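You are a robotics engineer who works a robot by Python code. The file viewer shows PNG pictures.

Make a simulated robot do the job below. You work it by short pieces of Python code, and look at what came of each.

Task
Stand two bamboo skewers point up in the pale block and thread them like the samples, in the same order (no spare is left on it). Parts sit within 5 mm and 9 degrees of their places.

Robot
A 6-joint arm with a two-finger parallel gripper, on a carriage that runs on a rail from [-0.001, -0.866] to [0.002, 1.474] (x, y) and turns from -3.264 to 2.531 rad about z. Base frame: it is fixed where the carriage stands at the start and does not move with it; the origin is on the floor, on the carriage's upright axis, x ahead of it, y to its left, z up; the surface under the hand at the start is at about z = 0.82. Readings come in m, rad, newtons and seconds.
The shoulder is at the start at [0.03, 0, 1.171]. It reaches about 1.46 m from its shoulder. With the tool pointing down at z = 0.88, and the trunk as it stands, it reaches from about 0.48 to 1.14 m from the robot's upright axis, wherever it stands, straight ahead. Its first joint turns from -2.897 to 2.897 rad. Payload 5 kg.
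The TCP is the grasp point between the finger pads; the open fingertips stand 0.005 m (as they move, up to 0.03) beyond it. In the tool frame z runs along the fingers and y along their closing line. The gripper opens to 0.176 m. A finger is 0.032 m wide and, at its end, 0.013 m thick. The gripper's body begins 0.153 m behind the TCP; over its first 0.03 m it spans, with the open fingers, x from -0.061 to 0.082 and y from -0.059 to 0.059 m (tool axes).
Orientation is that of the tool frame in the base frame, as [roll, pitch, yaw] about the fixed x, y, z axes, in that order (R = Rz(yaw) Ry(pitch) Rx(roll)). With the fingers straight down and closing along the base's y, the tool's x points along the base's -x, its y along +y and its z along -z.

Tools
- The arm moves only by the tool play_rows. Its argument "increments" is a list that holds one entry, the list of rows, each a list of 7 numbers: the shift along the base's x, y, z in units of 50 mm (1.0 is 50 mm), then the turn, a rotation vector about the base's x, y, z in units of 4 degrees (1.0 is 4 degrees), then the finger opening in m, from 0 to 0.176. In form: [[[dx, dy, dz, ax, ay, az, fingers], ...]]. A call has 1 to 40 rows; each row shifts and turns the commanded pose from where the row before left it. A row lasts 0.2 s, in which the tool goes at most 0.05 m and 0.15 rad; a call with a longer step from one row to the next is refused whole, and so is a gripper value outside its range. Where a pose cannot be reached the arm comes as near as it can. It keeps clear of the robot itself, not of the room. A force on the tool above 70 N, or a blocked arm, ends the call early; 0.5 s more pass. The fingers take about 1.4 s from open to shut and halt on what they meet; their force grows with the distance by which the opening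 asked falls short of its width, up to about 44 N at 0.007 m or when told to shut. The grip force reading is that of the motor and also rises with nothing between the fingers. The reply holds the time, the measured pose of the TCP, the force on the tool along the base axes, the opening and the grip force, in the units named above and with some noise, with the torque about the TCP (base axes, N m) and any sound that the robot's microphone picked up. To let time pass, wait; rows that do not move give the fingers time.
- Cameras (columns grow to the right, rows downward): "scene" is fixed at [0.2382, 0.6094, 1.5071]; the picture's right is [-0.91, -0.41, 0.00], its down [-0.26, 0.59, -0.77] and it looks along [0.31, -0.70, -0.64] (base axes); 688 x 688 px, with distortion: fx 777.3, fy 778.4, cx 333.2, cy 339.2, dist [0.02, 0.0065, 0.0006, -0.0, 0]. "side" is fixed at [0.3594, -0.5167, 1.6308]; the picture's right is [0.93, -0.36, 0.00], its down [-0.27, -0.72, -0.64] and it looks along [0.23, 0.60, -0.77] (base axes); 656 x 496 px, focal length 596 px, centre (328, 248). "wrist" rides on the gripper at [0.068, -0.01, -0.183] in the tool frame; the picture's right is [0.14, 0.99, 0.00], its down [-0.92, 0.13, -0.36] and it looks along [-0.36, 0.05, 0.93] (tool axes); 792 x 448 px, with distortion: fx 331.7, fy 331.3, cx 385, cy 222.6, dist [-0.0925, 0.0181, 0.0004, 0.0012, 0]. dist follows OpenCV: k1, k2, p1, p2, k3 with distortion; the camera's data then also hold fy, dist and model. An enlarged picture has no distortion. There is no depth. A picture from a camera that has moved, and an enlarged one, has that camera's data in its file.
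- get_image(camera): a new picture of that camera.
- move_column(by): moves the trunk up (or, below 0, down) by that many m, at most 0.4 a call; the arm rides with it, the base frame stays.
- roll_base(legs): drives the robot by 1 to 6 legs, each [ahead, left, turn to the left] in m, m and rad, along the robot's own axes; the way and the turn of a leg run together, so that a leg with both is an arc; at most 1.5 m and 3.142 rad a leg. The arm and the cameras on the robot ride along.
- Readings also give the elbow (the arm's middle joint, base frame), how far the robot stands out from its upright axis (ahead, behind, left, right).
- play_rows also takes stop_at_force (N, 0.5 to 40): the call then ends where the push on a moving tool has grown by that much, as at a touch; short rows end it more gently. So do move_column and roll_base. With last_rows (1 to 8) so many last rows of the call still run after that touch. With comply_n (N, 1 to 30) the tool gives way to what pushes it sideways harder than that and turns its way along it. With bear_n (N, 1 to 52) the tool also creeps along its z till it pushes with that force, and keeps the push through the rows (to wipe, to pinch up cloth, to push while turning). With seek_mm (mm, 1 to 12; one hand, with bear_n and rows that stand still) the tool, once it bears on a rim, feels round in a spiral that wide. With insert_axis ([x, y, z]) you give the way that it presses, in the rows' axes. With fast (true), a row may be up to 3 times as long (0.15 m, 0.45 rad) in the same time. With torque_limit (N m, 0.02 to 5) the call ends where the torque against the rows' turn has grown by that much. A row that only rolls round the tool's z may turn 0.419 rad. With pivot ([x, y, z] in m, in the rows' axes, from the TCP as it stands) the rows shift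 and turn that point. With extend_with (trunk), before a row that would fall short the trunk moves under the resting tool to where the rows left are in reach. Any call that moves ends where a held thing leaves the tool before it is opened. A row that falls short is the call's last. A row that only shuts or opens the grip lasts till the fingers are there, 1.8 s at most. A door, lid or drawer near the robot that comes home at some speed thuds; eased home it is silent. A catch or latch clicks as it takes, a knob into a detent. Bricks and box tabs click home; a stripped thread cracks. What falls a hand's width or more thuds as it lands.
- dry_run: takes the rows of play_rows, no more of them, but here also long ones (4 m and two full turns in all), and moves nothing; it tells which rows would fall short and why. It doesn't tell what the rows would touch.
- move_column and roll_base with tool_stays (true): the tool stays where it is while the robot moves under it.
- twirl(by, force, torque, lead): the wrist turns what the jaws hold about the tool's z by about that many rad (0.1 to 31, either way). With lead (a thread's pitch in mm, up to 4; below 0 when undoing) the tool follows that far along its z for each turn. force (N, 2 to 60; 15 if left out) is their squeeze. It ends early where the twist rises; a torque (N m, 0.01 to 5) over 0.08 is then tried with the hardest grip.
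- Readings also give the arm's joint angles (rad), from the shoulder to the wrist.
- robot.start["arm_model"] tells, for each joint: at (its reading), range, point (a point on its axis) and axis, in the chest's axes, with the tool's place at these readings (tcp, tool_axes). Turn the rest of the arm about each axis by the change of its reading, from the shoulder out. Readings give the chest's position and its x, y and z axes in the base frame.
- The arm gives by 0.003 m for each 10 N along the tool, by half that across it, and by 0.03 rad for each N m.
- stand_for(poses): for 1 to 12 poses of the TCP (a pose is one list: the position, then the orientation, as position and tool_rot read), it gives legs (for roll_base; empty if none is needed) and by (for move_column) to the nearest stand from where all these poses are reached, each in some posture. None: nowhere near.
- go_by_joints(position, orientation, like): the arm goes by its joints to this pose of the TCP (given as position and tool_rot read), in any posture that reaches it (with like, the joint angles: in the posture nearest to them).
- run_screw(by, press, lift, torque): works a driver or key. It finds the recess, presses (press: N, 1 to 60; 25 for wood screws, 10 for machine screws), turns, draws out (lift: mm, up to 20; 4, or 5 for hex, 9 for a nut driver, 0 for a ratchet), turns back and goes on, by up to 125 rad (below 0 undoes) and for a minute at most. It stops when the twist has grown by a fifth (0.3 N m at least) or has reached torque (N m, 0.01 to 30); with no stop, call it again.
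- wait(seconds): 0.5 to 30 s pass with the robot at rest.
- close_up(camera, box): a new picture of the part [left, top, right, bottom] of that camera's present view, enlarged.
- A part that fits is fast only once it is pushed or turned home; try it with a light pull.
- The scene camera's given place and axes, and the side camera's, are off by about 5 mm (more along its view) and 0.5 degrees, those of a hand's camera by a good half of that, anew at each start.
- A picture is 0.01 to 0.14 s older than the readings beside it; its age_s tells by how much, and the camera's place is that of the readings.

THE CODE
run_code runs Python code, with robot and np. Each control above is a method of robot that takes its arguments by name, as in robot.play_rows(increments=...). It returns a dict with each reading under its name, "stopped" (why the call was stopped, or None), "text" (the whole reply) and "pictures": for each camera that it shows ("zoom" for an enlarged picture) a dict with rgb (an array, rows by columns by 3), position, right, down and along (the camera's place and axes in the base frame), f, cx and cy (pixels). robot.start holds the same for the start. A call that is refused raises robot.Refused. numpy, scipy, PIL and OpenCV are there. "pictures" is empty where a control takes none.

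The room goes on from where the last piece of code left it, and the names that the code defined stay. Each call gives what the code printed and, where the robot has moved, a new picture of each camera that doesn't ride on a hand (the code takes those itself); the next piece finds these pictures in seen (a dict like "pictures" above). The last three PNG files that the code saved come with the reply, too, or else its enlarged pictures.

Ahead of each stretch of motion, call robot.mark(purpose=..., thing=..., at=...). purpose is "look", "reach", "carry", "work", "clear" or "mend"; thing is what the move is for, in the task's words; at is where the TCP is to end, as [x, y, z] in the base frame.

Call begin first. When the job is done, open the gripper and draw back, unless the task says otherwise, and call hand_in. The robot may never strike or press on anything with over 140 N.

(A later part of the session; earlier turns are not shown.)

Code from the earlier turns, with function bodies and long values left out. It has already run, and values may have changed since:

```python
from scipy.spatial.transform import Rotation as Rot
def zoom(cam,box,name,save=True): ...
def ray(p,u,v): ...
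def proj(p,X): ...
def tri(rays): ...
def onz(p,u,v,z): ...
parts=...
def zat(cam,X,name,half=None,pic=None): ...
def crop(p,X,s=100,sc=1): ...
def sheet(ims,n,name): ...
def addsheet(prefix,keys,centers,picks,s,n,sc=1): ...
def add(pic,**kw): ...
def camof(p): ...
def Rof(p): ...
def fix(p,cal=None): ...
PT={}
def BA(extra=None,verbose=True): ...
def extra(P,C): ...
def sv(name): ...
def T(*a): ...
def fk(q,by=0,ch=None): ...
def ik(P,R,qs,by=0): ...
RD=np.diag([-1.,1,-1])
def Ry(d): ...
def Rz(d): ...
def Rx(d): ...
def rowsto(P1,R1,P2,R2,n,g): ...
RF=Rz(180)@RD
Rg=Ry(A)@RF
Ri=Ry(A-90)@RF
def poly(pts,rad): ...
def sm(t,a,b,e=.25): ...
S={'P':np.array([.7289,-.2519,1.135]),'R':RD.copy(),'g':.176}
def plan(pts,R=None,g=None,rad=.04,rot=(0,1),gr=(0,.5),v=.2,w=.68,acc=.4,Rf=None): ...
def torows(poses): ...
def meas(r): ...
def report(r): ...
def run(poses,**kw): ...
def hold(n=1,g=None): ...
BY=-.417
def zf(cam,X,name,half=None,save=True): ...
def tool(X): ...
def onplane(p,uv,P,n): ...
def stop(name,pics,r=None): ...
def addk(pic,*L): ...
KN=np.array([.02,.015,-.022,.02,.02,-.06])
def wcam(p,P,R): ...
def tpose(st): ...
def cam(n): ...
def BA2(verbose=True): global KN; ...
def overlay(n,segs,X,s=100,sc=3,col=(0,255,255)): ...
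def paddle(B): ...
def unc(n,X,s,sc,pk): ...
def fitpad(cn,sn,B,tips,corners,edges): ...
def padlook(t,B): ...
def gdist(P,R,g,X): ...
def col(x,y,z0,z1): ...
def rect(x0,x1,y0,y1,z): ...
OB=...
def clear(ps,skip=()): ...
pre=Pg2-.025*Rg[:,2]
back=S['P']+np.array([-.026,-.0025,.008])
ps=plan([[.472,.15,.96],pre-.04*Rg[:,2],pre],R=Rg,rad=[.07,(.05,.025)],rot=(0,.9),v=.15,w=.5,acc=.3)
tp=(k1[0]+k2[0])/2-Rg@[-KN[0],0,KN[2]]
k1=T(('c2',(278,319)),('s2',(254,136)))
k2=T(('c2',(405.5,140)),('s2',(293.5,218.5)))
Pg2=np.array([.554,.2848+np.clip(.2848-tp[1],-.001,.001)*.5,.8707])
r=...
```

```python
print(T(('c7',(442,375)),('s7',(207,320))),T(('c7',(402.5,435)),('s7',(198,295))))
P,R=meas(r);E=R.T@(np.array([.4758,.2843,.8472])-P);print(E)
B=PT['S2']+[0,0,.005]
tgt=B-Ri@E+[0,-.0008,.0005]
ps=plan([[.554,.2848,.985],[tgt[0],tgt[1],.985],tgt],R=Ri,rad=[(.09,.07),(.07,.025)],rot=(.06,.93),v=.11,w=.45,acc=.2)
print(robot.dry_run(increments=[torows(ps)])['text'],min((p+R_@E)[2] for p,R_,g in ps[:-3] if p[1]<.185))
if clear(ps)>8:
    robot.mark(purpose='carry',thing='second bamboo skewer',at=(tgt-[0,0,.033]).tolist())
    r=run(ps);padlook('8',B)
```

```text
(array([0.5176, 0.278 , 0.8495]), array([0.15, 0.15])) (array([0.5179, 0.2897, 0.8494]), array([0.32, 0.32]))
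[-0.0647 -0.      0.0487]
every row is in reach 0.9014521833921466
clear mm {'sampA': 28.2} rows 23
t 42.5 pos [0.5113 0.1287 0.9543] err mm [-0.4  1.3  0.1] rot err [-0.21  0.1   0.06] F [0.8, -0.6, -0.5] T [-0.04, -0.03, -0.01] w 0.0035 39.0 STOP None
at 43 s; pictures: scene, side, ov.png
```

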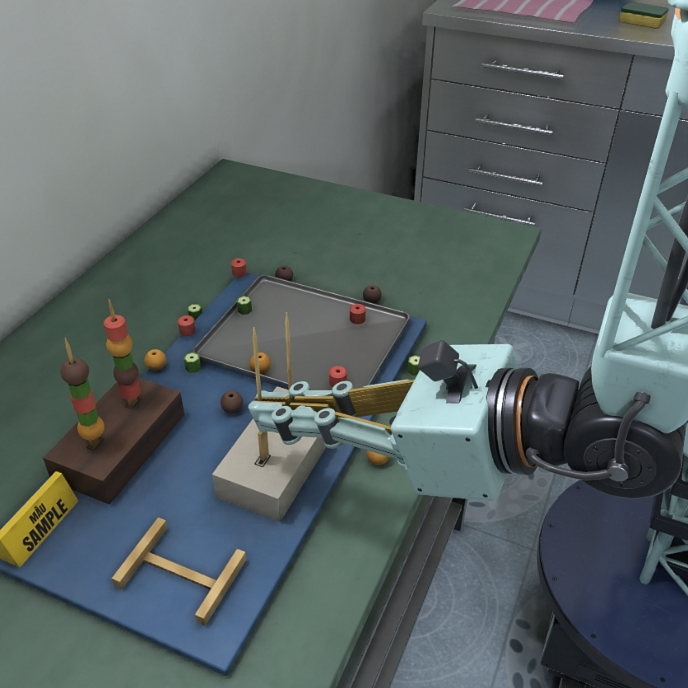

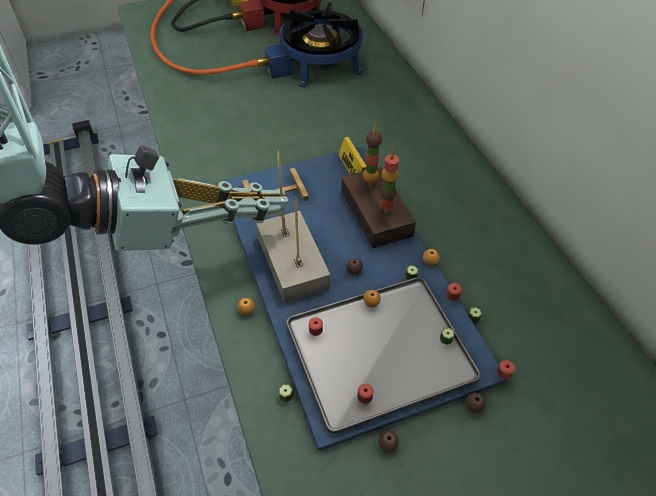

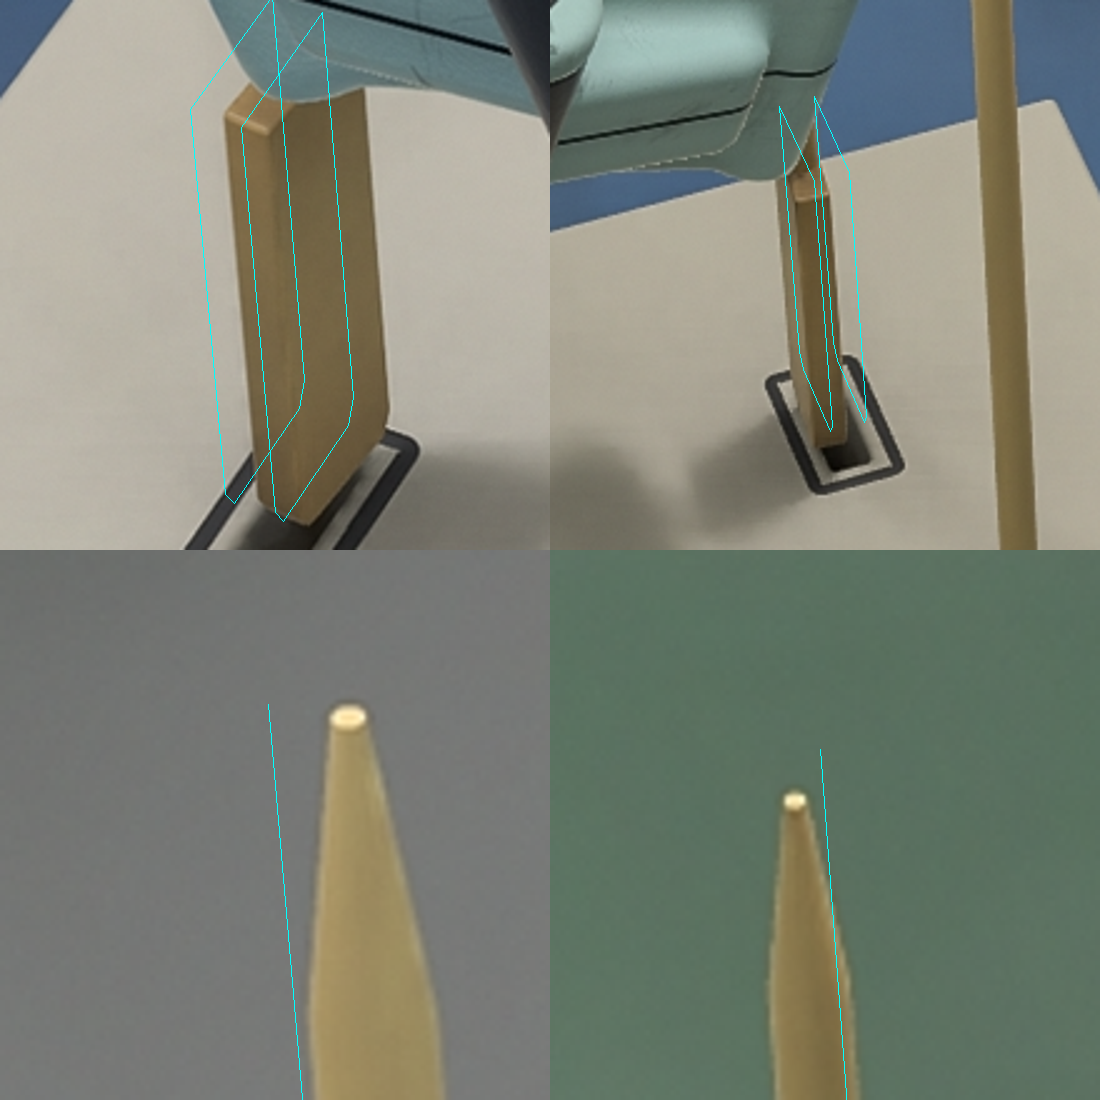

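```python
b_,R_=fitpad('c8','s8',B,[(348,717),(795,801)],[('c8',1,1,(225,115)),('c8',-1,1,(269,132)),('s8',-1,-1,(795,198)),('s8',1,-1,(829,193))],
 [('c8',-1,-1,(364,100)),('c8',-1,-1,(390,405)),('c8',1,1,(224,125)),('c8',1,1,(257,490)),('s8',-1,1,(776,190)),('s8',-1,1,(791,360)),('s8',1,-1,(830,200)),('s8',1,-1,(848,425))])
dR=Rz(-.15)@R_.T
B=PT['S2']+[0,0,.001]
Pn=B+dR@(S['P']-b_);Rn=dR@S['R']
ps=plan([Pn],R=Rn,v=.05,w=.2,acc=.2)
if clear(ps)>8:
    r=run(ps);padlook('9',B)
```

```text
tip [0.5334 0.1265 1.055 ] [0.07 0.07]
bottom [0.5332 0.1271 0.875 ] tilt/yaw deg [ 0.211   0.0703 -4.5151] [0.0001 0.0002] [ 0.05  0.08 -0.04  0.01  0.02 -0.01  0.12  0.03  0.05  0.01  0.04  0.04
  0.08 -0.1   0.02 -0.03  0.08 -0.11  0.07 -0.14]
clear mm {} rows 4
t 43.8 pos [0.5138 0.1265 0.9513] err mm [ 0.1 -0.6 -0.1] rot err [-0.08  0.28 -0.11] F [-0.4, -0.2, -0.2] T [-0.03, -0.01, -0.05] w 0.0035 38.8 STOP None
at 44 s; pictures: scene, side, ov.png
```

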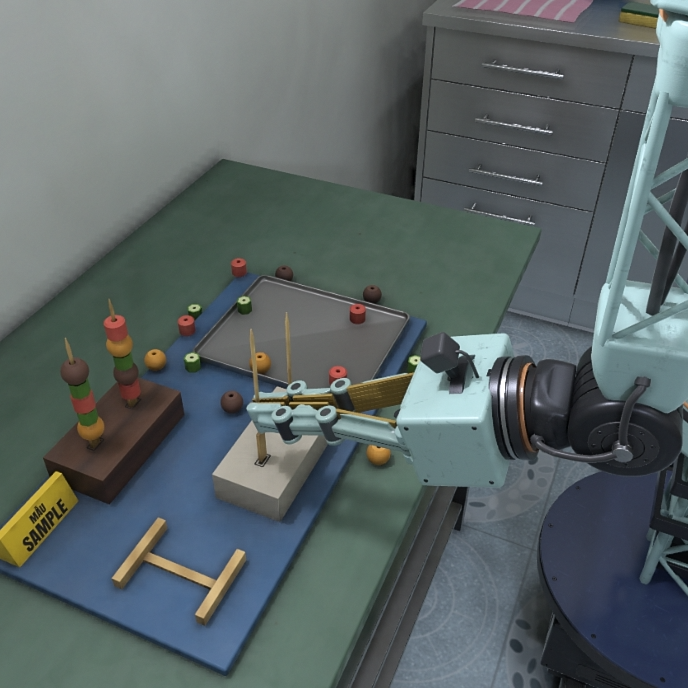

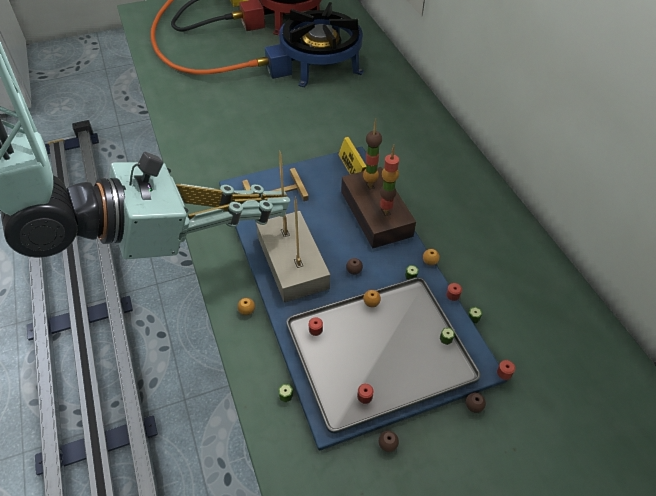

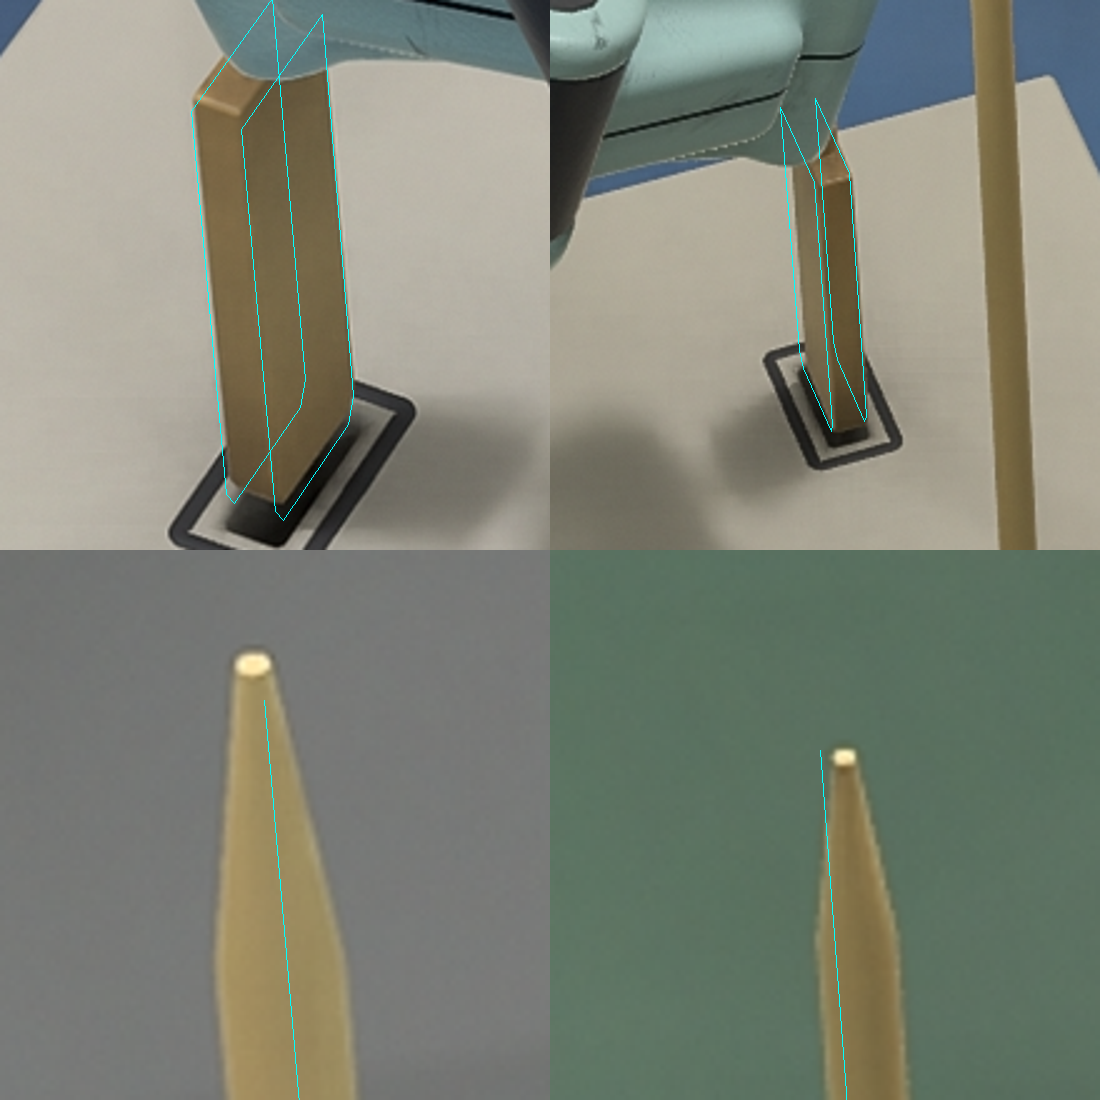

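```python
d=np.array([-.0003,.0005,0])
r=run(plan([S['P']+d-[0,0,.002],S['P']+d-[0,0,.033]],rad=.001,v=.014,acc=.03),stop_at_force=7)
padlook('10',PT['S2']-[0,0,.028])
```

```text
t 47.3 pos [0.5115 0.1265 0.9224] err mm [-1.9 -1.1  4. ] rot err [-0.04  0.28 -0.06] F [0.2, -0.1, 1.3] T [0.03, -0.08, 0.05] w 0.0035 39.6 STOP stopped in row 15: the force on the tool changed by as much as was asked; the commanded pose now lies on the row's line, as far along as the tool got
clock: 47.3
position: [0.5115, 0.1265, 0.9224]
tool_rot: [3.13, -1.218, 0.086]
contact_force: [0.2, -0.1, 1.3]
ft_torque: [0.03, -0.08, 0.05]
gripper_width: 0.0035
grip_force: 39.6
joint angles: [-1.251, 0.955, 0.0, 2.3, -1.998, 1.264, 0.106]
elbow: [0.2043, 0.1111, 1.5124]
joints allow a turn about the tool's z of: [2.793, -2.967]
trunk travel left (down, up): [-0.138, 0.212]
robot x, y, heading: [0.0001, -0.4124, -0.002]
stands out: [0.545, 0.247, 2.12, 0.68]
chest position: [-0.0006, -0.418, 1.1722]
chest axes: [[1.0, -0.0001, 0.0], [0.0001, 1.0, 0.0], [0.0, 0.0, 1.0]]
stopped in row 15: the force on the tool changed by as much as was asked; the commanded pose now lies on the row's line, as far along as the tool got
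at 47 s; pictures: scene, side, ov.png
```

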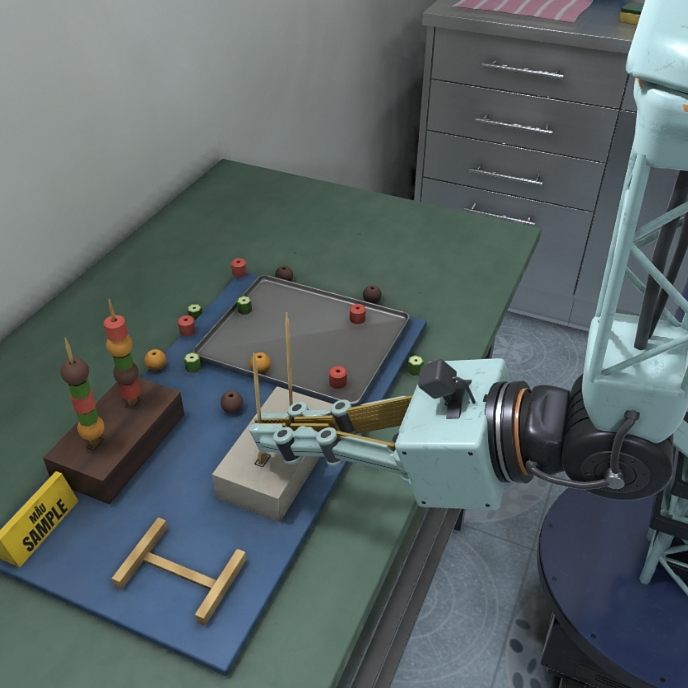

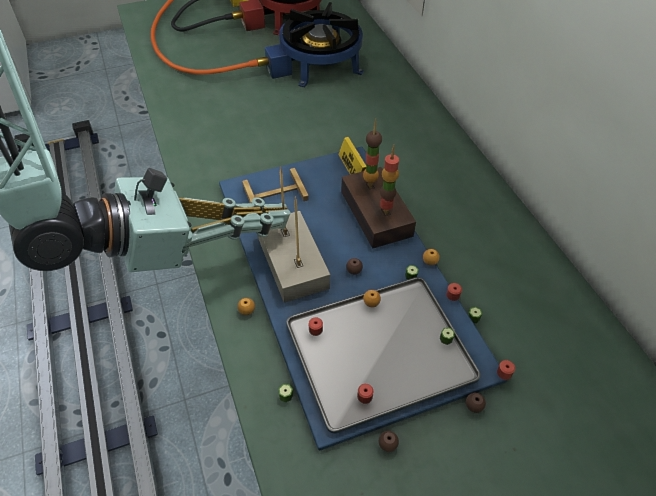

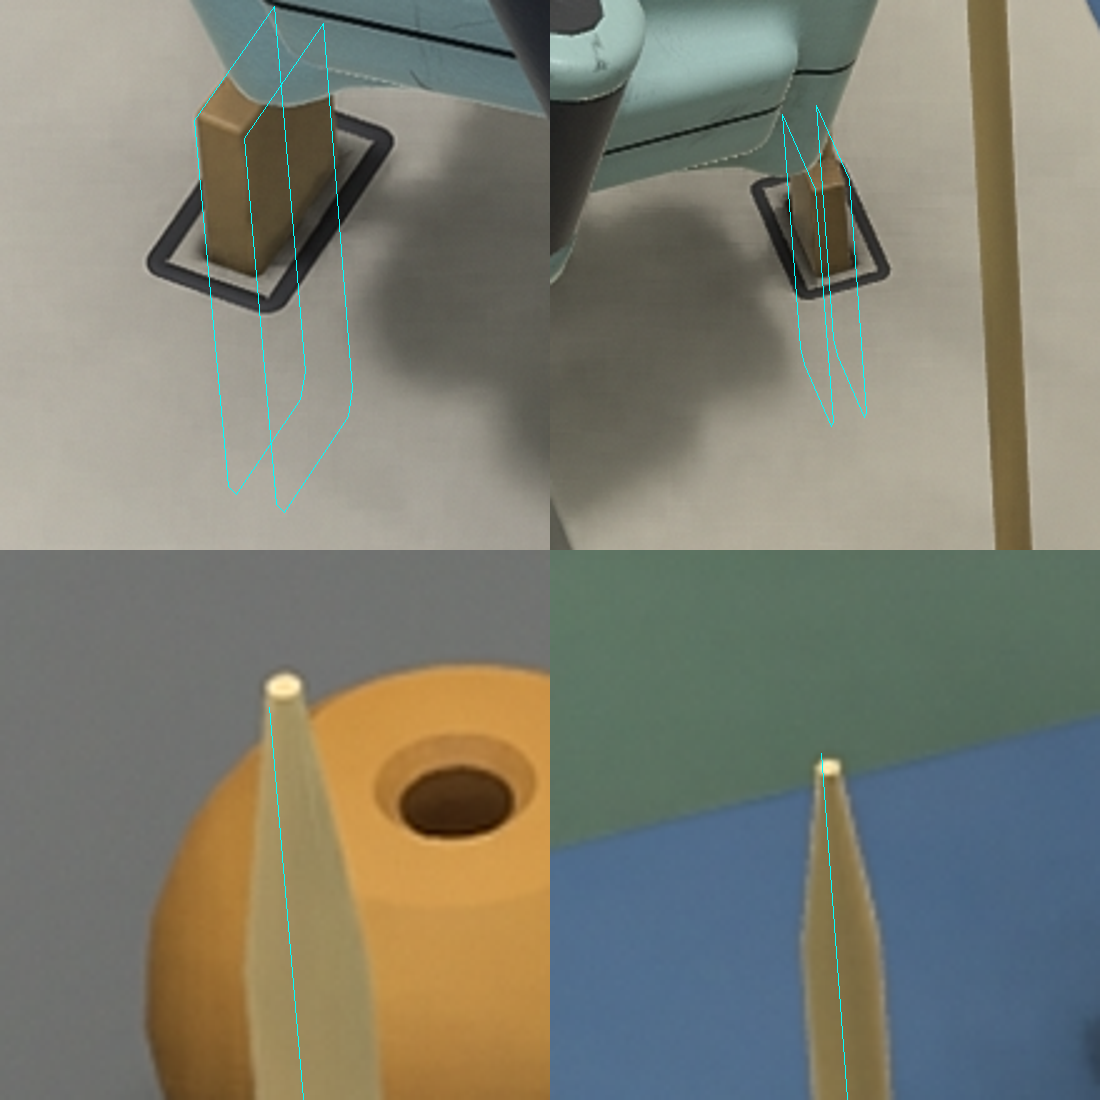

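```python
OB['sk2']=(col(.5353,.128,.87,1.024),.003)
zoom('scene',[170,255,440,420],'c_tray');zoom('side',[275,255,525,455],'s_tray')
ims=[]
for X in [[.7156,.1822,.9175],[.7156,.1822,.9575],[.7152,.1125,.9395]]:
    zf('scene',X,'tmp',save=False);ims.append(crop(cam('tmp'),X,85,2))
for k in ['G1','G2','G4']:
    ims.append(crop(cam('side'+k),PT[k]-[0,0,.006],68,2.5))
sheet(ims,3,'okra.png')
for k,wpx in [('R1',106.5),('R2',97),('G4',93),('G1',94),('O1',129.5),('O3',142.5),('B1',137),('B2',113.5)]:
    p=cam('scene'+k);X=PT[k]-[0,0,.008]-p['position'];print(k,wpx*(X@p['along'])/p['f'],PT[k])
```

```text
c_tray (688, 688, 3) 1982.5 415.6 348.2
s_tray (496, 656, 3) 1477.1 149.4 -17.4
R1 0.02240119618371346 [ 0.5248 -0.0506  0.8572]
R2 0.022479188552221738 [ 0.5522 -0.1805  0.8568]
G4 0.020456627382002785 [ 0.4486 -0.1315  0.8371]
G1 0.020353434570076868 [ 0.7117 -0.005   0.8492]
O1 0.027756836817650996 [ 0.6267 -0.0333  0.858 ]
O3 0.027588093785931588 [0.436  0.0334 0.8427]
B1 0.02788610193036595 [0.6267 0.04   0.8543]
B2 0.02773457074502953 [ 0.5579 -0.2506  0.8419]
at 47 s; pictures: c_tray.png, s_tray.png, okra.png
```

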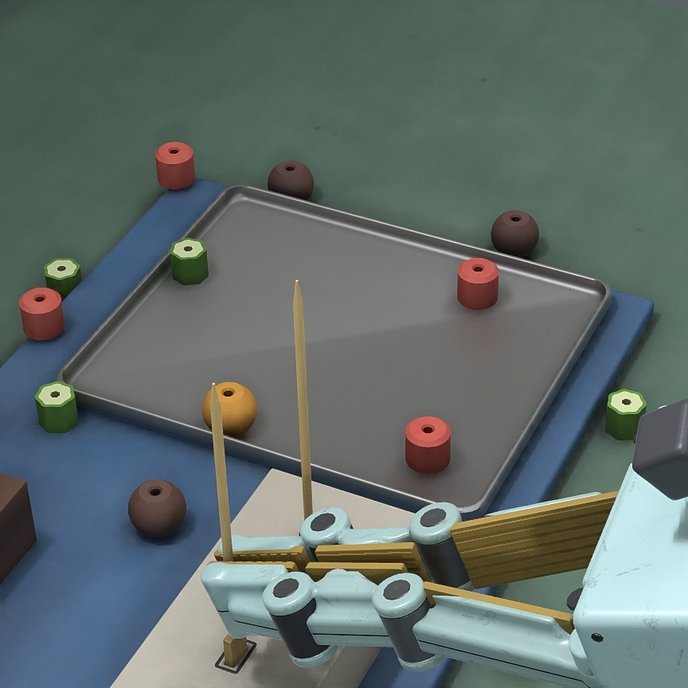

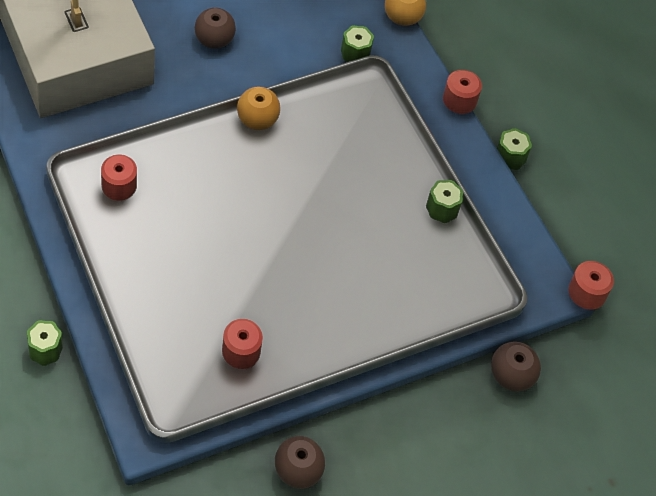

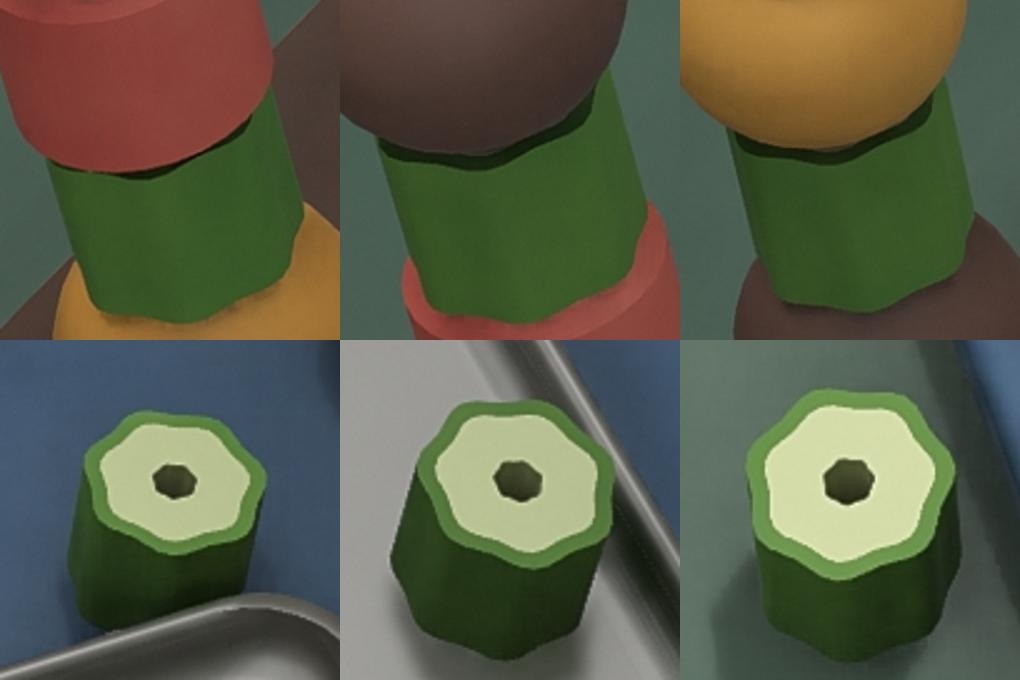

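```python
for z in [.841,.844]:
    print(z,'+y rim',onz(cam('c_tray'),150,412,z),onz(cam('s_tray'),150,125,z),'+x rim',onz(cam('c_tray'),140,281,z),onz(cam('s_tray'),430,132,z))
    print('  -x rim',onz(cam('c_tray'),550,396,z),onz(cam('s_tray'),97,295,z),'-y rim',onz(cam('c_tray'),400,227,z),onz(cam('s_tray'),350,371,z))
print('mat',onz(cam('s_tray'),126,477,.831),onz(cam('c_tray'),654,302,.831),onz(cam('s_tray'),550,232,.831))
for i,(k,pk) in enumerate([('G1',(267,481)),('G2',(615,474)),('G4',(955,467))]):
    X=onz(cam('side'+k),*unc('side'+k,PT[k]-[0,0,.006],68,2.5,pk),PT[k][2])-PT[k];print(k,np.degrees(np.arctan2(X[1],X[0]))%(360/7),np.linalg.norm(X))
C=np.array([.7152,.1125,.9395])
for pk in [(862,312),(960,272),(783,303)]:
    X=onz(cam('tmp'),*unc('tmp',C,85,2,pk),.9308)-C;print('sample',np.degrees(np.arctan2(X[1],X[0]))%(360/7),np.linalg.norm(X[:2]))
```

```text
0.841 +y rim [ 0.666  -0.0205  0.841 ] [ 0.5579 -0.0174  0.841 ] +x rim [ 0.7255 -0.1126  0.841 ] [ 0.7241 -0.0856  0.841 ]
  -x rim [ 0.4846 -0.1154  0.841 ] [ 0.4857 -0.1197  0.841 ] -y rim [ 0.6155 -0.2168  0.841 ] [ 0.6045 -0.2157  0.841 ]
0.844 +y rim [ 0.664  -0.0177  0.844 ] [ 0.5572 -0.0193  0.844 ] +x rim [ 0.7233 -0.1094  0.844 ] [ 0.7227 -0.0873  0.844 ]
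  -x rim [ 0.4835 -0.1121  0.844 ] [ 0.4852 -0.1212  0.844 ] -y rim [ 0.6138 -0.2131  0.844 ] [ 0.6036 -0.2169  0.844 ]
mat [ 0.4652 -0.2247  0.831 ] [ 0.4644 -0.2231  0.831 ] [ 0.7633 -0.1724  0.831 ]
G1 28.934739272772404 0.010011179334334973
G2 34.05316903022553 0.009646613385018167
G4 39.703295981763354 0.01029115294839101
sample 20.181125576001563 0.010128642458190696
sample 24.778465333045787 0.010537847212843812
sample 28.2649230710812 0.010631306974439751
at 47 s; pictures: none, as the robot has not moved
```

```python
DIM={'R':(.0222,.022),'G':(.0202,.018),'O':(.0277,.0235),'B':(.0277,.0235)}
TIPH={'R':.004,'G':.003,'O':.0045,'B':.0045};EXTF=.029
left=set(parts)
def rrect(x0,x1,y0,y1,r_):
    o=[]
    for cx,cy,a0 in [(x1-r_,y1-r_,0),(x0+r_,y1-r_,90),(x0+r_,y0+r_,180),(x1-r_,y0+r_,270)]:
        o+=[[cx+r_*np.cos(np.radians(a0+t)),cy+r_*np.sin(np.radians(a0+t))] for t in range(0,91,6)]
    o+=[[x,y] for x in np.arange(x0+r_,x1-r_,.001) for y in (y0,y1)]+[[x,y] for y in np.arange(y0+r_,y1-r_,.001) for x in (x0,x1)]
    return np.array(o)
RIM=rrect(.485,.724,-.216,-.0187,.009);MAT=rrect(.465,.763,-.224,.33,.001);PALE=rrect(.495,.575,.018,.168,.001);DARK=rrect(.675,.755,.072,.222,.001)
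def RY(yaw): return Rz(yaw)@RD     # yaw 90: fingers close along x, hand camera toward -y
def pickclear(k,yaw,off=0,gone=()):
    d,h=DIM[k[0]];zt=PT[k][2]-h+TIPH[k[0]];R=RY(yaw);c=PT[k][:2]-off*R[:2,0];g=d+.012
    ob=[(RIM,.0025,.843),(MAT,0,.831),(PALE,0,.871),(DARK,0,.871)]+[(PT[j][None,:2],DIM[j[0]][0]/2,PT[j][2]) for j in left if j!=k and j not in gone]
    m=.02
    for X,rr,z in ob:
        if z<zt-.002: continue
        L=abs((X-c)@R[:2,:2]);q=np.maximum(np.array([-1,d/2])-L,L-[.016,g/2+.014])
        m=min(m,(np.linalg.norm(np.maximum(q,0),axis=1)+np.minimum(q.max(1),0)).min()-rr)
    return m
ys=range(30,211,15);print('   ',np.array(ys))
for k in parts: print(k,np.array([int(1000*pickclear(k,y)) for y in ys]))
for k,off,gone in [('G1',.007,('O2',)),('O1',-.007,()),('O2',0,('G1',)),('G2',.005,()),('G3',-.007,('R3',))]: print(k,off,np.array([int(1000*pickclear(k,y,off,gone)) for y in ys]))
```

```text
[ 30  45  60  75  90 105 120 135 150 165 180 195 210]
R1 [-4 -3  0  3  6  3  0 -3 -4 -4 -1 -4 -4]
R2 [-1  0  3  9 17  9  3  0 -1 -1  1 -1 -1]
R3 [ 2 -1 -2 -2  0 -2 -2 -1  2  2  2  5  2]
R4 [ 6  2  3  5  4  1  5 12 18 20 19 12  6]
G1 [-12 -12  -9  -5  -4 -10 -12 -12 -11  -8  -8 -12 -12]
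G2 [-11 -12 -12 -11  -8 -11 -12 -12 -11  -7  -1  -7 -11]
G3 [-9 -9 -7 -4 -1 -4 -7 -9 -9 -9 -4 -9 -9]
G4 [-9 -9 -9 -8 -6 -8 -9 -9 -8 -5  0 -5 -9]
O1 [-10 -12 -12 -10  -3 -10 -12 -12  -9  -6  -3  -6 -10]
O2 [20 18 11  3  0  3  3  0  4  9 14 20 20]
O3 [-1 -4 -6 -6 -4 -6 -5 -4 -1  4 12  4 -1]
B1 [18 16 14 14 17 14 14 16 18 19 20 19 18]
B2 [-7 -5 -2  2 10  2 -3 -5 -7 -8 -7 -8 -7]
B3 [-10  -9  -8  -4   2  -4  -8  -9 -10 -10  -9 -10 -10]
G1 0.007 [-11  -6  -2   0   2  -4  -8 -12 -12 -10  -6  -8 -11]
O1 -0.007 [-12 -12  -9  -4   3  -4  -9 -12 -12  -8  -3  -5  -7]
O2 0 [20 20 20 20 14  9 10 12 10  9 14 20 20]
G2 0.005 [-12 -12 -12 -10  -8 -12 -12 -11  -8  -4   3  -4  -8]
G3 -0.007 [-9 -7 -5 -3 -1 -6 -9 -9 -7 -3  2 -3 -8]
at 47 s; pictures: none, as the robot has not moved
```

```python
def grasp_pose(k,yaw,off=0):
    d,h=DIM[k[0]];R=RY(yaw);P=PT[k]-off*R[:,0];P[2]=PT[k][2]-h+TIPH[k[0]]+EXTF
    return P,R,round(d+.012,4)
keep=dict(S)
back=S['P']+np.array([-.03,-.0025,.009])
S['P']=back;S['g']=.018
Pk,Rk,gk=grasp_pose('R1',90)
R0_=S['R'].copy();rv_=Rot.from_matrix(RF@R0_.T).as_rotvec()
Rf_=lambda t:Rot.from_rotvec(rv_*t).as_matrix()@R0_@Rz(90*t)
print(np.abs(Rf_(1)-Rk).max())
way=[[.455,-.01,.96],Pk+[0,0,.075],Pk]
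ps=plan(way,g=gk,rad=[.06,(.04,.035)],rot=(0,.84),Rf=Rf_,gr=(.3,1),v=.14,w=.55,acc=.25)
clear(ps);q=np.array(r['joint angles'])
for p,R_,g in ps:
    q,e=ik(p,R_,q,BY);print(p,np.round(q,2))
S.update(keep)
print(robot.dry_run(increments=[torows([(back,S['R'],.018)]+ps)])['text'])
```

```text
3.0456062857630126e-16
clear mm {'pale': 35.2, 'sk1': 23.7, 'sk2': 19.0} rows 24
[0.4806 0.1194 0.9324] [-1.31  0.94  0.    2.34 -1.95  1.26  0.13]
[0.4778 0.1054 0.9354] [-1.3   0.92  0.    2.37 -1.96  1.25  0.17]
[0.4747 0.0895 0.9388] [-1.28  0.88  0.    2.41 -1.99  1.19  0.25]
[0.4723 0.0776 0.9413] [-1.26  0.84  0.    2.43 -2.    1.12  0.32]
[0.4705 0.0682 0.9433] [-1.24  0.8   0.    2.45 -2.02  1.05  0.38]
[0.4687 0.0594 0.9452] [-1.22  0.76  0.    2.46 -2.03  0.98  0.44]
[0.467  0.0507 0.9471] [-1.19  0.72  0.    2.46 -2.04  0.9   0.49]
[0.4654 0.0419 0.9489] [-1.16  0.68  0.    2.47 -2.05  0.82  0.54]
[0.4642 0.033  0.9506] [-1.13  0.65  0.    2.47 -2.05  0.74  0.58]
[0.4636 0.024  0.9521] [-1.09  0.61  0.    2.47 -2.04  0.66  0.61]
[0.4638 0.015  0.9534] [-1.05  0.58  0.    2.46 -2.02  0.58  0.64]
[0.4649 0.006  0.9544] [-1.01  0.56  0.    2.45 -1.99  0.49  0.65]
[ 0.4672 -0.0028  0.9549] [-0.97  0.54  0.    2.44 -1.93  0.41  0.63]
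[ 0.4709 -0.0111  0.955 ] [-0.92  0.53  0.    2.42 -1.83  0.34  0.57]
[ 0.476  -0.0186  0.9544] [-0.88  0.52  0.    2.39 -1.65  0.27  0.43]
[ 0.4824 -0.025   0.9533] [-0.83  0.52  0.    2.36 -1.35  0.22  0.18]
[ 0.4897 -0.0302  0.9517] [-0.79  0.52  0.    2.33 -0.93  0.2  -0.2 ]
[ 0.4975 -0.0347  0.9494] [-0.75  0.53  0.    2.29 -0.52  0.22 -0.55]
[ 0.5064 -0.0399  0.9453] [-0.71  0.55  0.    2.25 -0.24  0.27 -0.77]
[ 0.5169 -0.046   0.9358] [-0.66  0.57  0.    2.2  -0.08  0.33 -0.89]
[ 0.5247 -0.0506  0.9116] [-0.64  0.62  0.    2.18 -0.    0.34 -0.93]
[ 0.5248 -0.0506  0.8876] [-0.64  0.66  0.    2.18 -0.    0.3  -0.93]
[ 0.5248 -0.0506  0.8731] [-0.64  0.68  0.    2.18 -0.    0.27 -0.93]
[ 0.5248 -0.0506  0.8682] [-0.64  0.69  0.    2.18 -0.    0.27 -0.93]
would fall short: row 12, 13, 14, 15, 16, 17, 18, 19, 20 (row 12: the arm would meet the robot's body; short by 0.006 m and 0.07 rad; another posture of the arm reaches the last pose; with extend_with the robot looks for a place from which the rows are in reach)
at 47 s; pictures: scene, side
```

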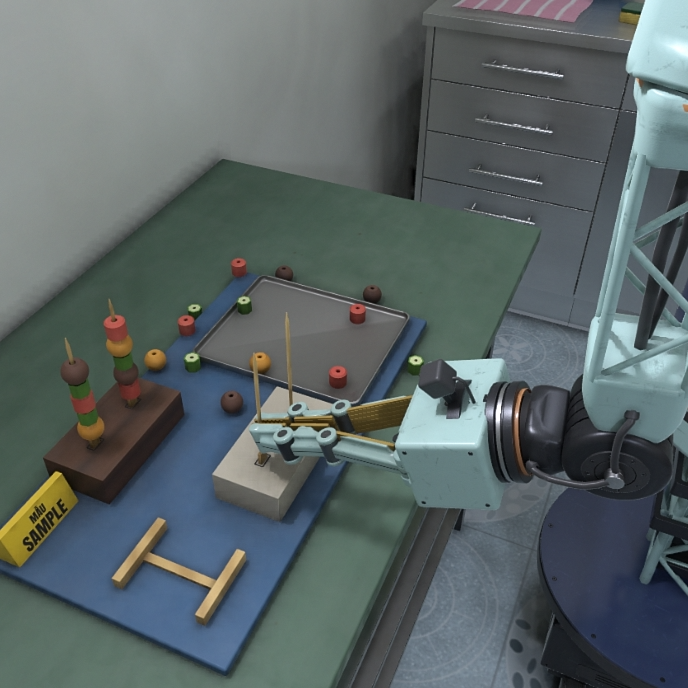

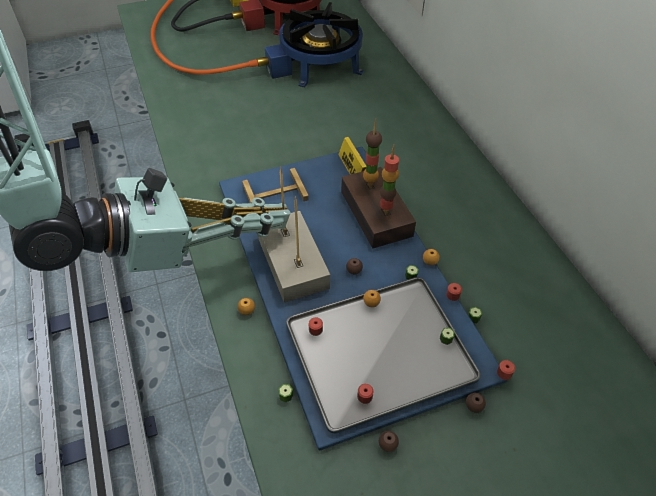

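```python
for k in parts:
    q,e=ik(*grasp_pose(k,90)[:2],[-.6,.7,0,2.1,0,.4,-.9],BY);print(k,np.round(q,2))
S['P']=back;S['g']=.018
def Rf_(t): return Rot.from_rotvec(rv_*float(1-(1-min(t/.85,1))**1.7)).as_matrix()@R0_@Rz(90*t)
way=[[.452,.09,.955],[.458,-.01,.96],Pk+[0,0,.075],Pk]
ps=plan(way,g=gk,rad=[.04,.05,(.04,.035)],rot=(0,.80),Rf=Rf_,gr=(.3,1),v=.14,w=.55,acc=.25)
clear(ps);q=np.array(r['joint angles'])
for p,R_,g in ps:
    q,e=ik(p,R_,q,BY);print(p,np.round(q,2))
S.update(keep)
print(robot.dry_run(increments=[torows([(back,S['R'],.018)]+ps)])['text'])
```

```text
R1 [-0.64  0.69  0.    2.18 -0.    0.27 -0.93]
R2 [-0.43  0.67  0.    2.28 -0.    0.2  -1.15]
R3 [-0.45  0.85  0.    1.72 -0.    0.57 -1.12]
R4 [-0.27  0.8   0.    1.85 -0.    0.49 -1.3 ]
G1 [-0.54  0.84  0.    1.76 -0.    0.55 -1.03]
G2 [-0.39  0.78  0.    1.91 -0.    0.45 -1.18]
G3 [-0.39  0.86  0.    1.73 -0.    0.55 -1.18]
G4 [-0.6   0.67  0.    2.42 -0.    0.05 -0.97]
O1 [-0.57  0.76  0.    1.97 -0.    0.42 -1.  ]
O2 [-0.53  0.88  0.    1.63 -0.    0.63 -1.04]
O3 [-0.84  0.71  0.    2.21 -0.    0.22 -0.73]
B1 [-0.65  0.79  0.    1.87 -0.    0.48 -0.92]
B2 [-0.31  0.69  0.    2.32 -0.    0.13 -1.26]
B3 [-0.25  0.76  0.    2.01 -0.    0.36 -1.32]
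clear mm {'pale': 35.5, 'sk1': 35.5, 'sk2': 19.7} rows 25
[0.4786 0.1207 0.9337] [-1.31  0.93  0.    2.34 -1.95  1.26  0.13]
[0.4709 0.1113 0.9399] [-1.31  0.9   0.    2.36 -1.95  1.22  0.15]
[0.4646 0.1015 0.9452] [-1.3   0.84  0.    2.39 -1.95  1.13  0.17]
[0.4606 0.0929 0.9488] [-1.28  0.79  0.    2.4  -1.96  1.03  0.2 ]
[0.458  0.0854 0.9513] [-1.25  0.73  0.    2.41 -1.96  0.92  0.21]
[0.4563 0.0786 0.9531] [-1.21  0.69  0.    2.41 -1.95  0.82  0.22]
[0.4551 0.0717 0.9545] [-1.18  0.65  0.    2.4  -1.93  0.71  0.22]
[0.4544 0.0646 0.9557] [-1.14  0.61  0.    2.39 -1.89  0.61  0.2 ]
[0.4542 0.0572 0.9565] [-1.09  0.58  0.    2.38 -1.83  0.52  0.17]
[0.4544 0.0495 0.957 ] [-1.05  0.56  0.    2.36 -1.73  0.43  0.1 ]
[0.4549 0.0415 0.9574] [-1.01  0.54  0.    2.35 -1.58  0.35 -0.01]
[0.4556 0.0333 0.9578] [-0.96  0.53  0.    2.33 -1.35  0.29 -0.2 ]
[0.4567 0.0247 0.958 ] [-0.92  0.52  0.    2.31 -1.05  0.25 -0.46]
[0.4586 0.0159 0.9581] [-0.88  0.52  0.    2.29 -0.71  0.25 -0.74]
[0.4614 0.0069 0.9579] [-0.84  0.52  0.    2.27 -0.43  0.27 -0.97]
[ 0.4654 -0.0021  0.9573] [-0.8   0.52  0.    2.25 -0.23  0.31 -1.1 ]
[ 0.4707 -0.011   0.9564] [-0.76  0.53  0.    2.23 -0.1   0.35 -1.16]
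[ 0.4777 -0.0194  0.9549] [-0.73  0.54  0.    2.21 -0.03  0.38 -1.16]
[ 0.4864 -0.027   0.9529] [-0.71  0.55  0.    2.2  -0.    0.4  -1.1 ]
[ 0.4983 -0.0345  0.9495] [-0.68  0.56  0.    2.19 -0.    0.4  -1.01]
[ 0.5154 -0.0449  0.9379] [-0.65  0.58  0.    2.18 -0.    0.38 -0.94]
[ 0.5247 -0.0505  0.9129] [-0.64  0.62  0.    2.18 -0.    0.34 -0.93]
[ 0.5248 -0.0506  0.8882] [-0.64  0.66  0.    2.18 -0.    0.3  -0.93]
[ 0.5248 -0.0506  0.8732] [-0.64  0.68  0.    2.18 -0.    0.27 -0.93]
[ 0.5248 -0.0506  0.8682] [-0.64  0.69  0.    2.18 -0.    0.27 -0.93]
would fall short: row 10, 11, 12, 13, 14, 15, 16, 17, 18, 19 (row 10: the arm would meet the robot's body; short by 0.008 m and 0.105 rad; another posture of the arm reaches the last pose; with extend_with the robot looks for a place from which the rows are in reach)
at 47 s; pictures: scene, side
```

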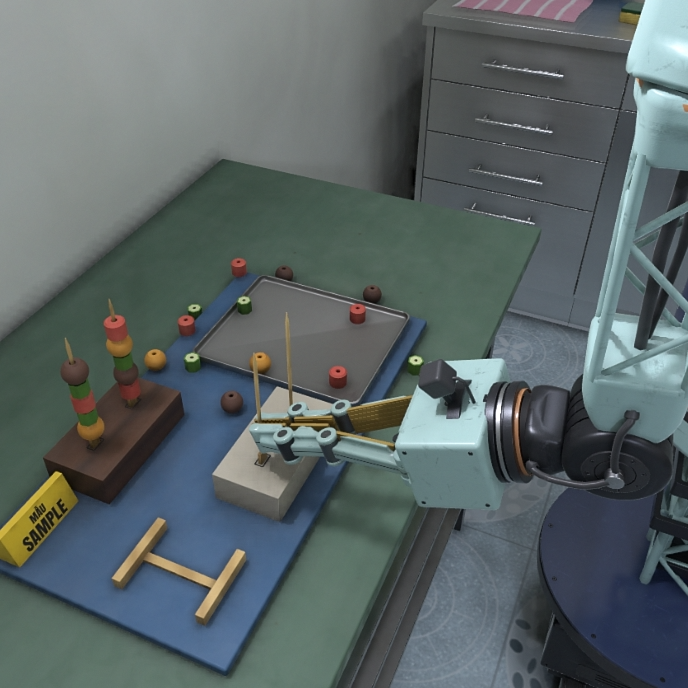

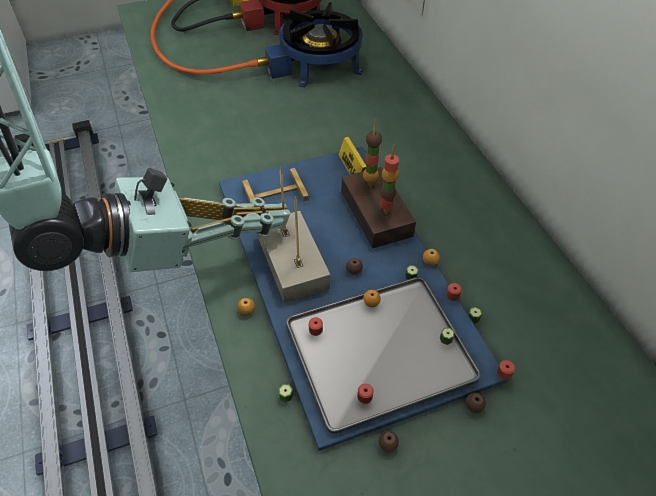

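```python
def probe(L):
    ps=[(back,S['R'],.018),(np.array([.5,.24,.93]),Ry(-30)@RF,.018),(np.array([.55,.26,.93]),RF,.018),(np.array([.55,.1,.9]),RY(90),.018)]+[(np.array(p),RY(y),.018) for p,y in L]
    q=np.array([-.6,.7,0,2.1,0,.4,-.9]);q,e=ik(ps[-1][0],ps[-1][1],q,BY)
    print(L[-1],np.round(q,2),robot.dry_run(increments=[torows(ps)])['text'][:170])
for p in [[.535,.058,.95],[.535,.058,1.0],[.535,.058,1.08],[.535,.128,1.0],[.535,.128,1.08],[.535,-.05,1.08],[.449,-.131,.85],[.436,.033,.85],[.436,.033,1.05],[.558,-.25,.85],[.65,.05,1.08]]:
    probe([(p,90)])
```

```text
([0.535, 0.058, 0.95], 90) [-0.75  0.63  0.    1.99 -0.    0.52 -0.82] every row is in reach
([0.535, 0.058, 1.0], 90) [-0.75  0.57  0.    1.97 -0.    0.61 -0.82] every row is in reach
([0.535, 0.058, 1.08], 90) [-0.75  0.48  0.    1.91 -0.    0.75 -0.82] every row is in reach
([0.535, 0.128, 1.0], 90) [-0.82  0.62  0.    1.85 -0.    0.67 -0.75] every row is in reach
([0.535, 0.128, 1.08], 90) [-0.82  0.54  0.    1.8  -0.    0.81 -0.75] every row is in reach
([0.535, -0.05, 1.08], 90) [-0.63  0.4   0.    2.06 -0.    0.68 -0.94] every row is in reach
([0.449, -0.131, 0.85], 90) [-0.6   0.67  0.    2.42 -0.    0.05 -0.97] every row is in reach
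([0.436, 0.033, 0.85], 90) [-0.84  0.71  0.    2.21 -0.    0.22 -0.73] every row is in reach
([0.436, 0.033, 1.05], 90) [-0.84  0.42  0.    2.13 -0.    0.6  -0.73] would fall short: row 5 (row 5: the arm would meet the robot's body; short by 0.017 m and 0.0 rad; the last pose is in reach with the trunk moved by 0.05 m; with extend_w
([0.558, -0.25, 0.85], 90) [-0.31  0.69  0.    2.32 -0.    0.13 -1.26] every row is in reach
([0.65, 0.05, 1.08], 90) [-0.65  0.58  0.    1.71 -0.    0.85 -0.93] every row is in reach
at 47 s; pictures: scene, side
```

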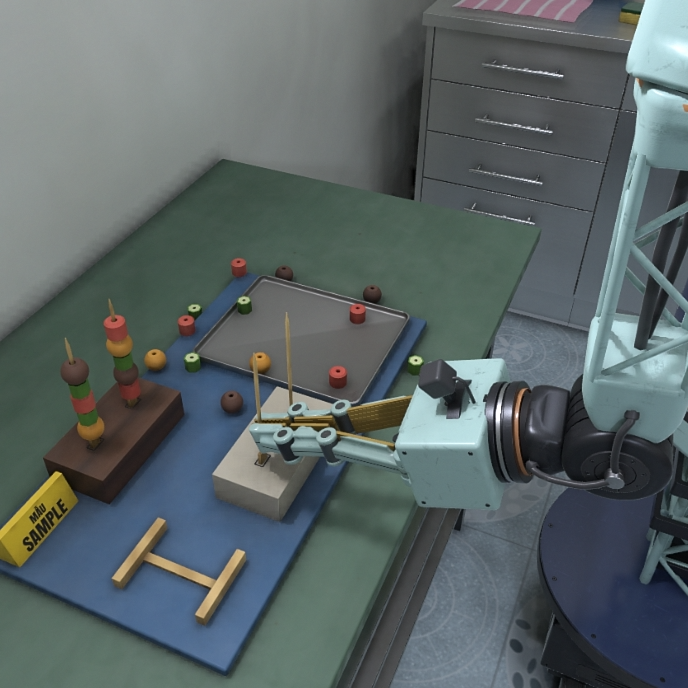

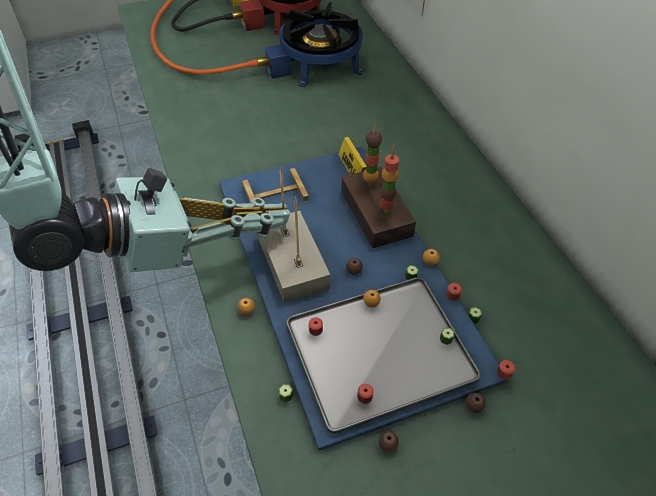

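```python
best=None
for y1,z1,z2,ex in [(.11,.92,.91,1.7),(.125,.915,.905,1.7),(.125,.91,.90,2.)]:
    S['P']=back;S['g']=.018
    def Rf_(t): return Rot.from_rotvec(rv_*float(1-(1-min(t/.85,1))**ex)).as_matrix()@R0_@Rz(90*t)
    way=[[.448,y1-.015,z1],[.456,-.01,z2],Pk+[0,0,.06],Pk]
    ps=plan(way,g=gk,rad=[.04,.05,(.04,.025)],rot=(0,.78),Rf=Rf_,gr=(.3,1),v=.12,w=.5,acc=.2)
    c_=clear(ps);S.update(keep)
    tx=robot.dry_run(increments=[torows([(back,S['R'],.018)]+ps)])['text'];print(tx[:120])
    if best is None and tx.startswith('every') and c_>10: best=ps
q=np.array(r['joint angles'])
for p,R_,g in best or ps:
    q,e=ik(p,R_,q,BY);print(p,np.round(q,2),np.round(gdist(p,R_,g,np.array([PT['O3'],PT['R1']])),3))
```

```text
clear mm {'pale': 13.5, 'sk1': 36.3, 'sk2': 19.7} rows 28
every row is in reach
clear mm {'pale': 9.1, 'sk1': 35.5, 'sk2': 19.9} rows 28
every row is in reach
clear mm {'pale': 4.6, 'sk1': 34.4, 'sk2': 19.9} rows 28
every row is in reach
[0.4787 0.1215 0.9304] [-1.31  0.94  0.    2.33 -1.95  1.26  0.13] [0.093 0.155]
[0.4709 0.1142 0.9277] [-1.31  0.93  0.    2.35 -1.95  1.23  0.16] [0.085 0.152]
[0.4641 0.1061 0.9252] [-1.31  0.89  0.    2.37 -1.96  1.16  0.19] [0.077 0.145]
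[0.4595 0.0986 0.9232] [-1.29  0.85  0.    2.39 -1.97  1.08  0.23] [0.071 0.14 ]
[0.4564 0.0921 0.9217] [-1.27  0.81  0.    2.4  -1.98  0.99  0.26] [0.067 0.135]
[0.4542 0.0863 0.9205] [-1.24  0.78  0.    2.4  -1.99  0.9   0.28] [0.061 0.128]
[0.4527 0.0808 0.9195] [-1.21  0.74  0.    2.4  -1.99  0.81  0.3 ] [0.054 0.123]
[0.4517 0.0751 0.9186] [-1.18  0.71  0.    2.4  -1.98  0.72  0.31] [0.049 0.117]
[0.451  0.0693 0.9178] [-1.14  0.68  0.    2.39 -1.97  0.63  0.31] [0.044 0.112]
[0.4507 0.0632 0.917 ] [-1.1   0.66  0.    2.38 -1.94  0.54  0.31] [0.04  0.107]
[0.4509 0.0569 0.9164] [-1.07  0.64  0.    2.37 -1.89  0.46  0.28] [0.037 0.103]
[0.4514 0.0504 0.9158] [-1.03  0.62  0.    2.35 -1.8   0.38  0.23] [0.032 0.096]
[0.4519 0.0438 0.9151] [-0.99  0.61  0.    2.34 -1.68  0.3   0.14] [0.033 0.094]
[0.4525 0.0369 0.9145] [-0.95  0.6   0.    2.32 -1.48  0.25 -0.02] [0.035 0.093]
[0.4533 0.0297 0.9139] [-0.92  0.6   0.    2.3  -1.19  0.21 -0.27] [0.036 0.091]
[0.4547 0.0223 0.9135] [-0.88  0.6   0.    2.28 -0.83  0.19 -0.57] [0.038 0.088]
[0.4566 0.0147 0.9132] [-0.85  0.6   0.    2.27 -0.51  0.21 -0.85] [0.041 0.08 ]
[0.4592 0.007  0.9131] [-0.81  0.6   0.    2.25 -0.27  0.24 -1.02] [0.044 0.072]
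[ 0.4627 -0.0009  0.9134] [-0.78  0.6   0.    2.24 -0.13  0.27 -1.11] [0.048 0.062]
[ 0.4673 -0.0086  0.914 ] [-0.76  0.6   0.    2.22 -0.04  0.3  -1.12] [0.053 0.051]
[ 0.473  -0.0161  0.915 ] [-0.74  0.6   0.    2.22 -0.    0.32 -1.08] [0.059 0.042]
[ 0.481  -0.0237  0.9167] [-0.72  0.6   0.    2.21 -0.    0.33 -1.01] [0.065 0.035]
[ 0.494  -0.0325  0.92  ] [-0.69  0.6   0.    2.2  -0.    0.34 -0.93] [0.074 0.033]
[ 0.5141 -0.0443  0.9207] [-0.66  0.61  0.    2.18 -0.    0.35 -0.91] [0.09  0.034]
[ 0.5248 -0.0506  0.903 ] [-0.64  0.64  0.    2.18 -0.    0.33 -0.93] [0.093 0.023]
[ 0.5248 -0.0506  0.8837] [-0.64  0.67  0.    2.18 -0.    0.29 -0.93] [0.089 0.017]
[ 0.5248 -0.0506  0.8721] [-0.64  0.68  0.    2.18 -0.    0.27 -0.93] [0.086 0.017]
[ 0.5248 -0.0506  0.8682] [-0.64  0.69  0.    2.18 -0.    0.27 -0.93] [0.085 0.017]
at 47 s; pictures: scene, side
```

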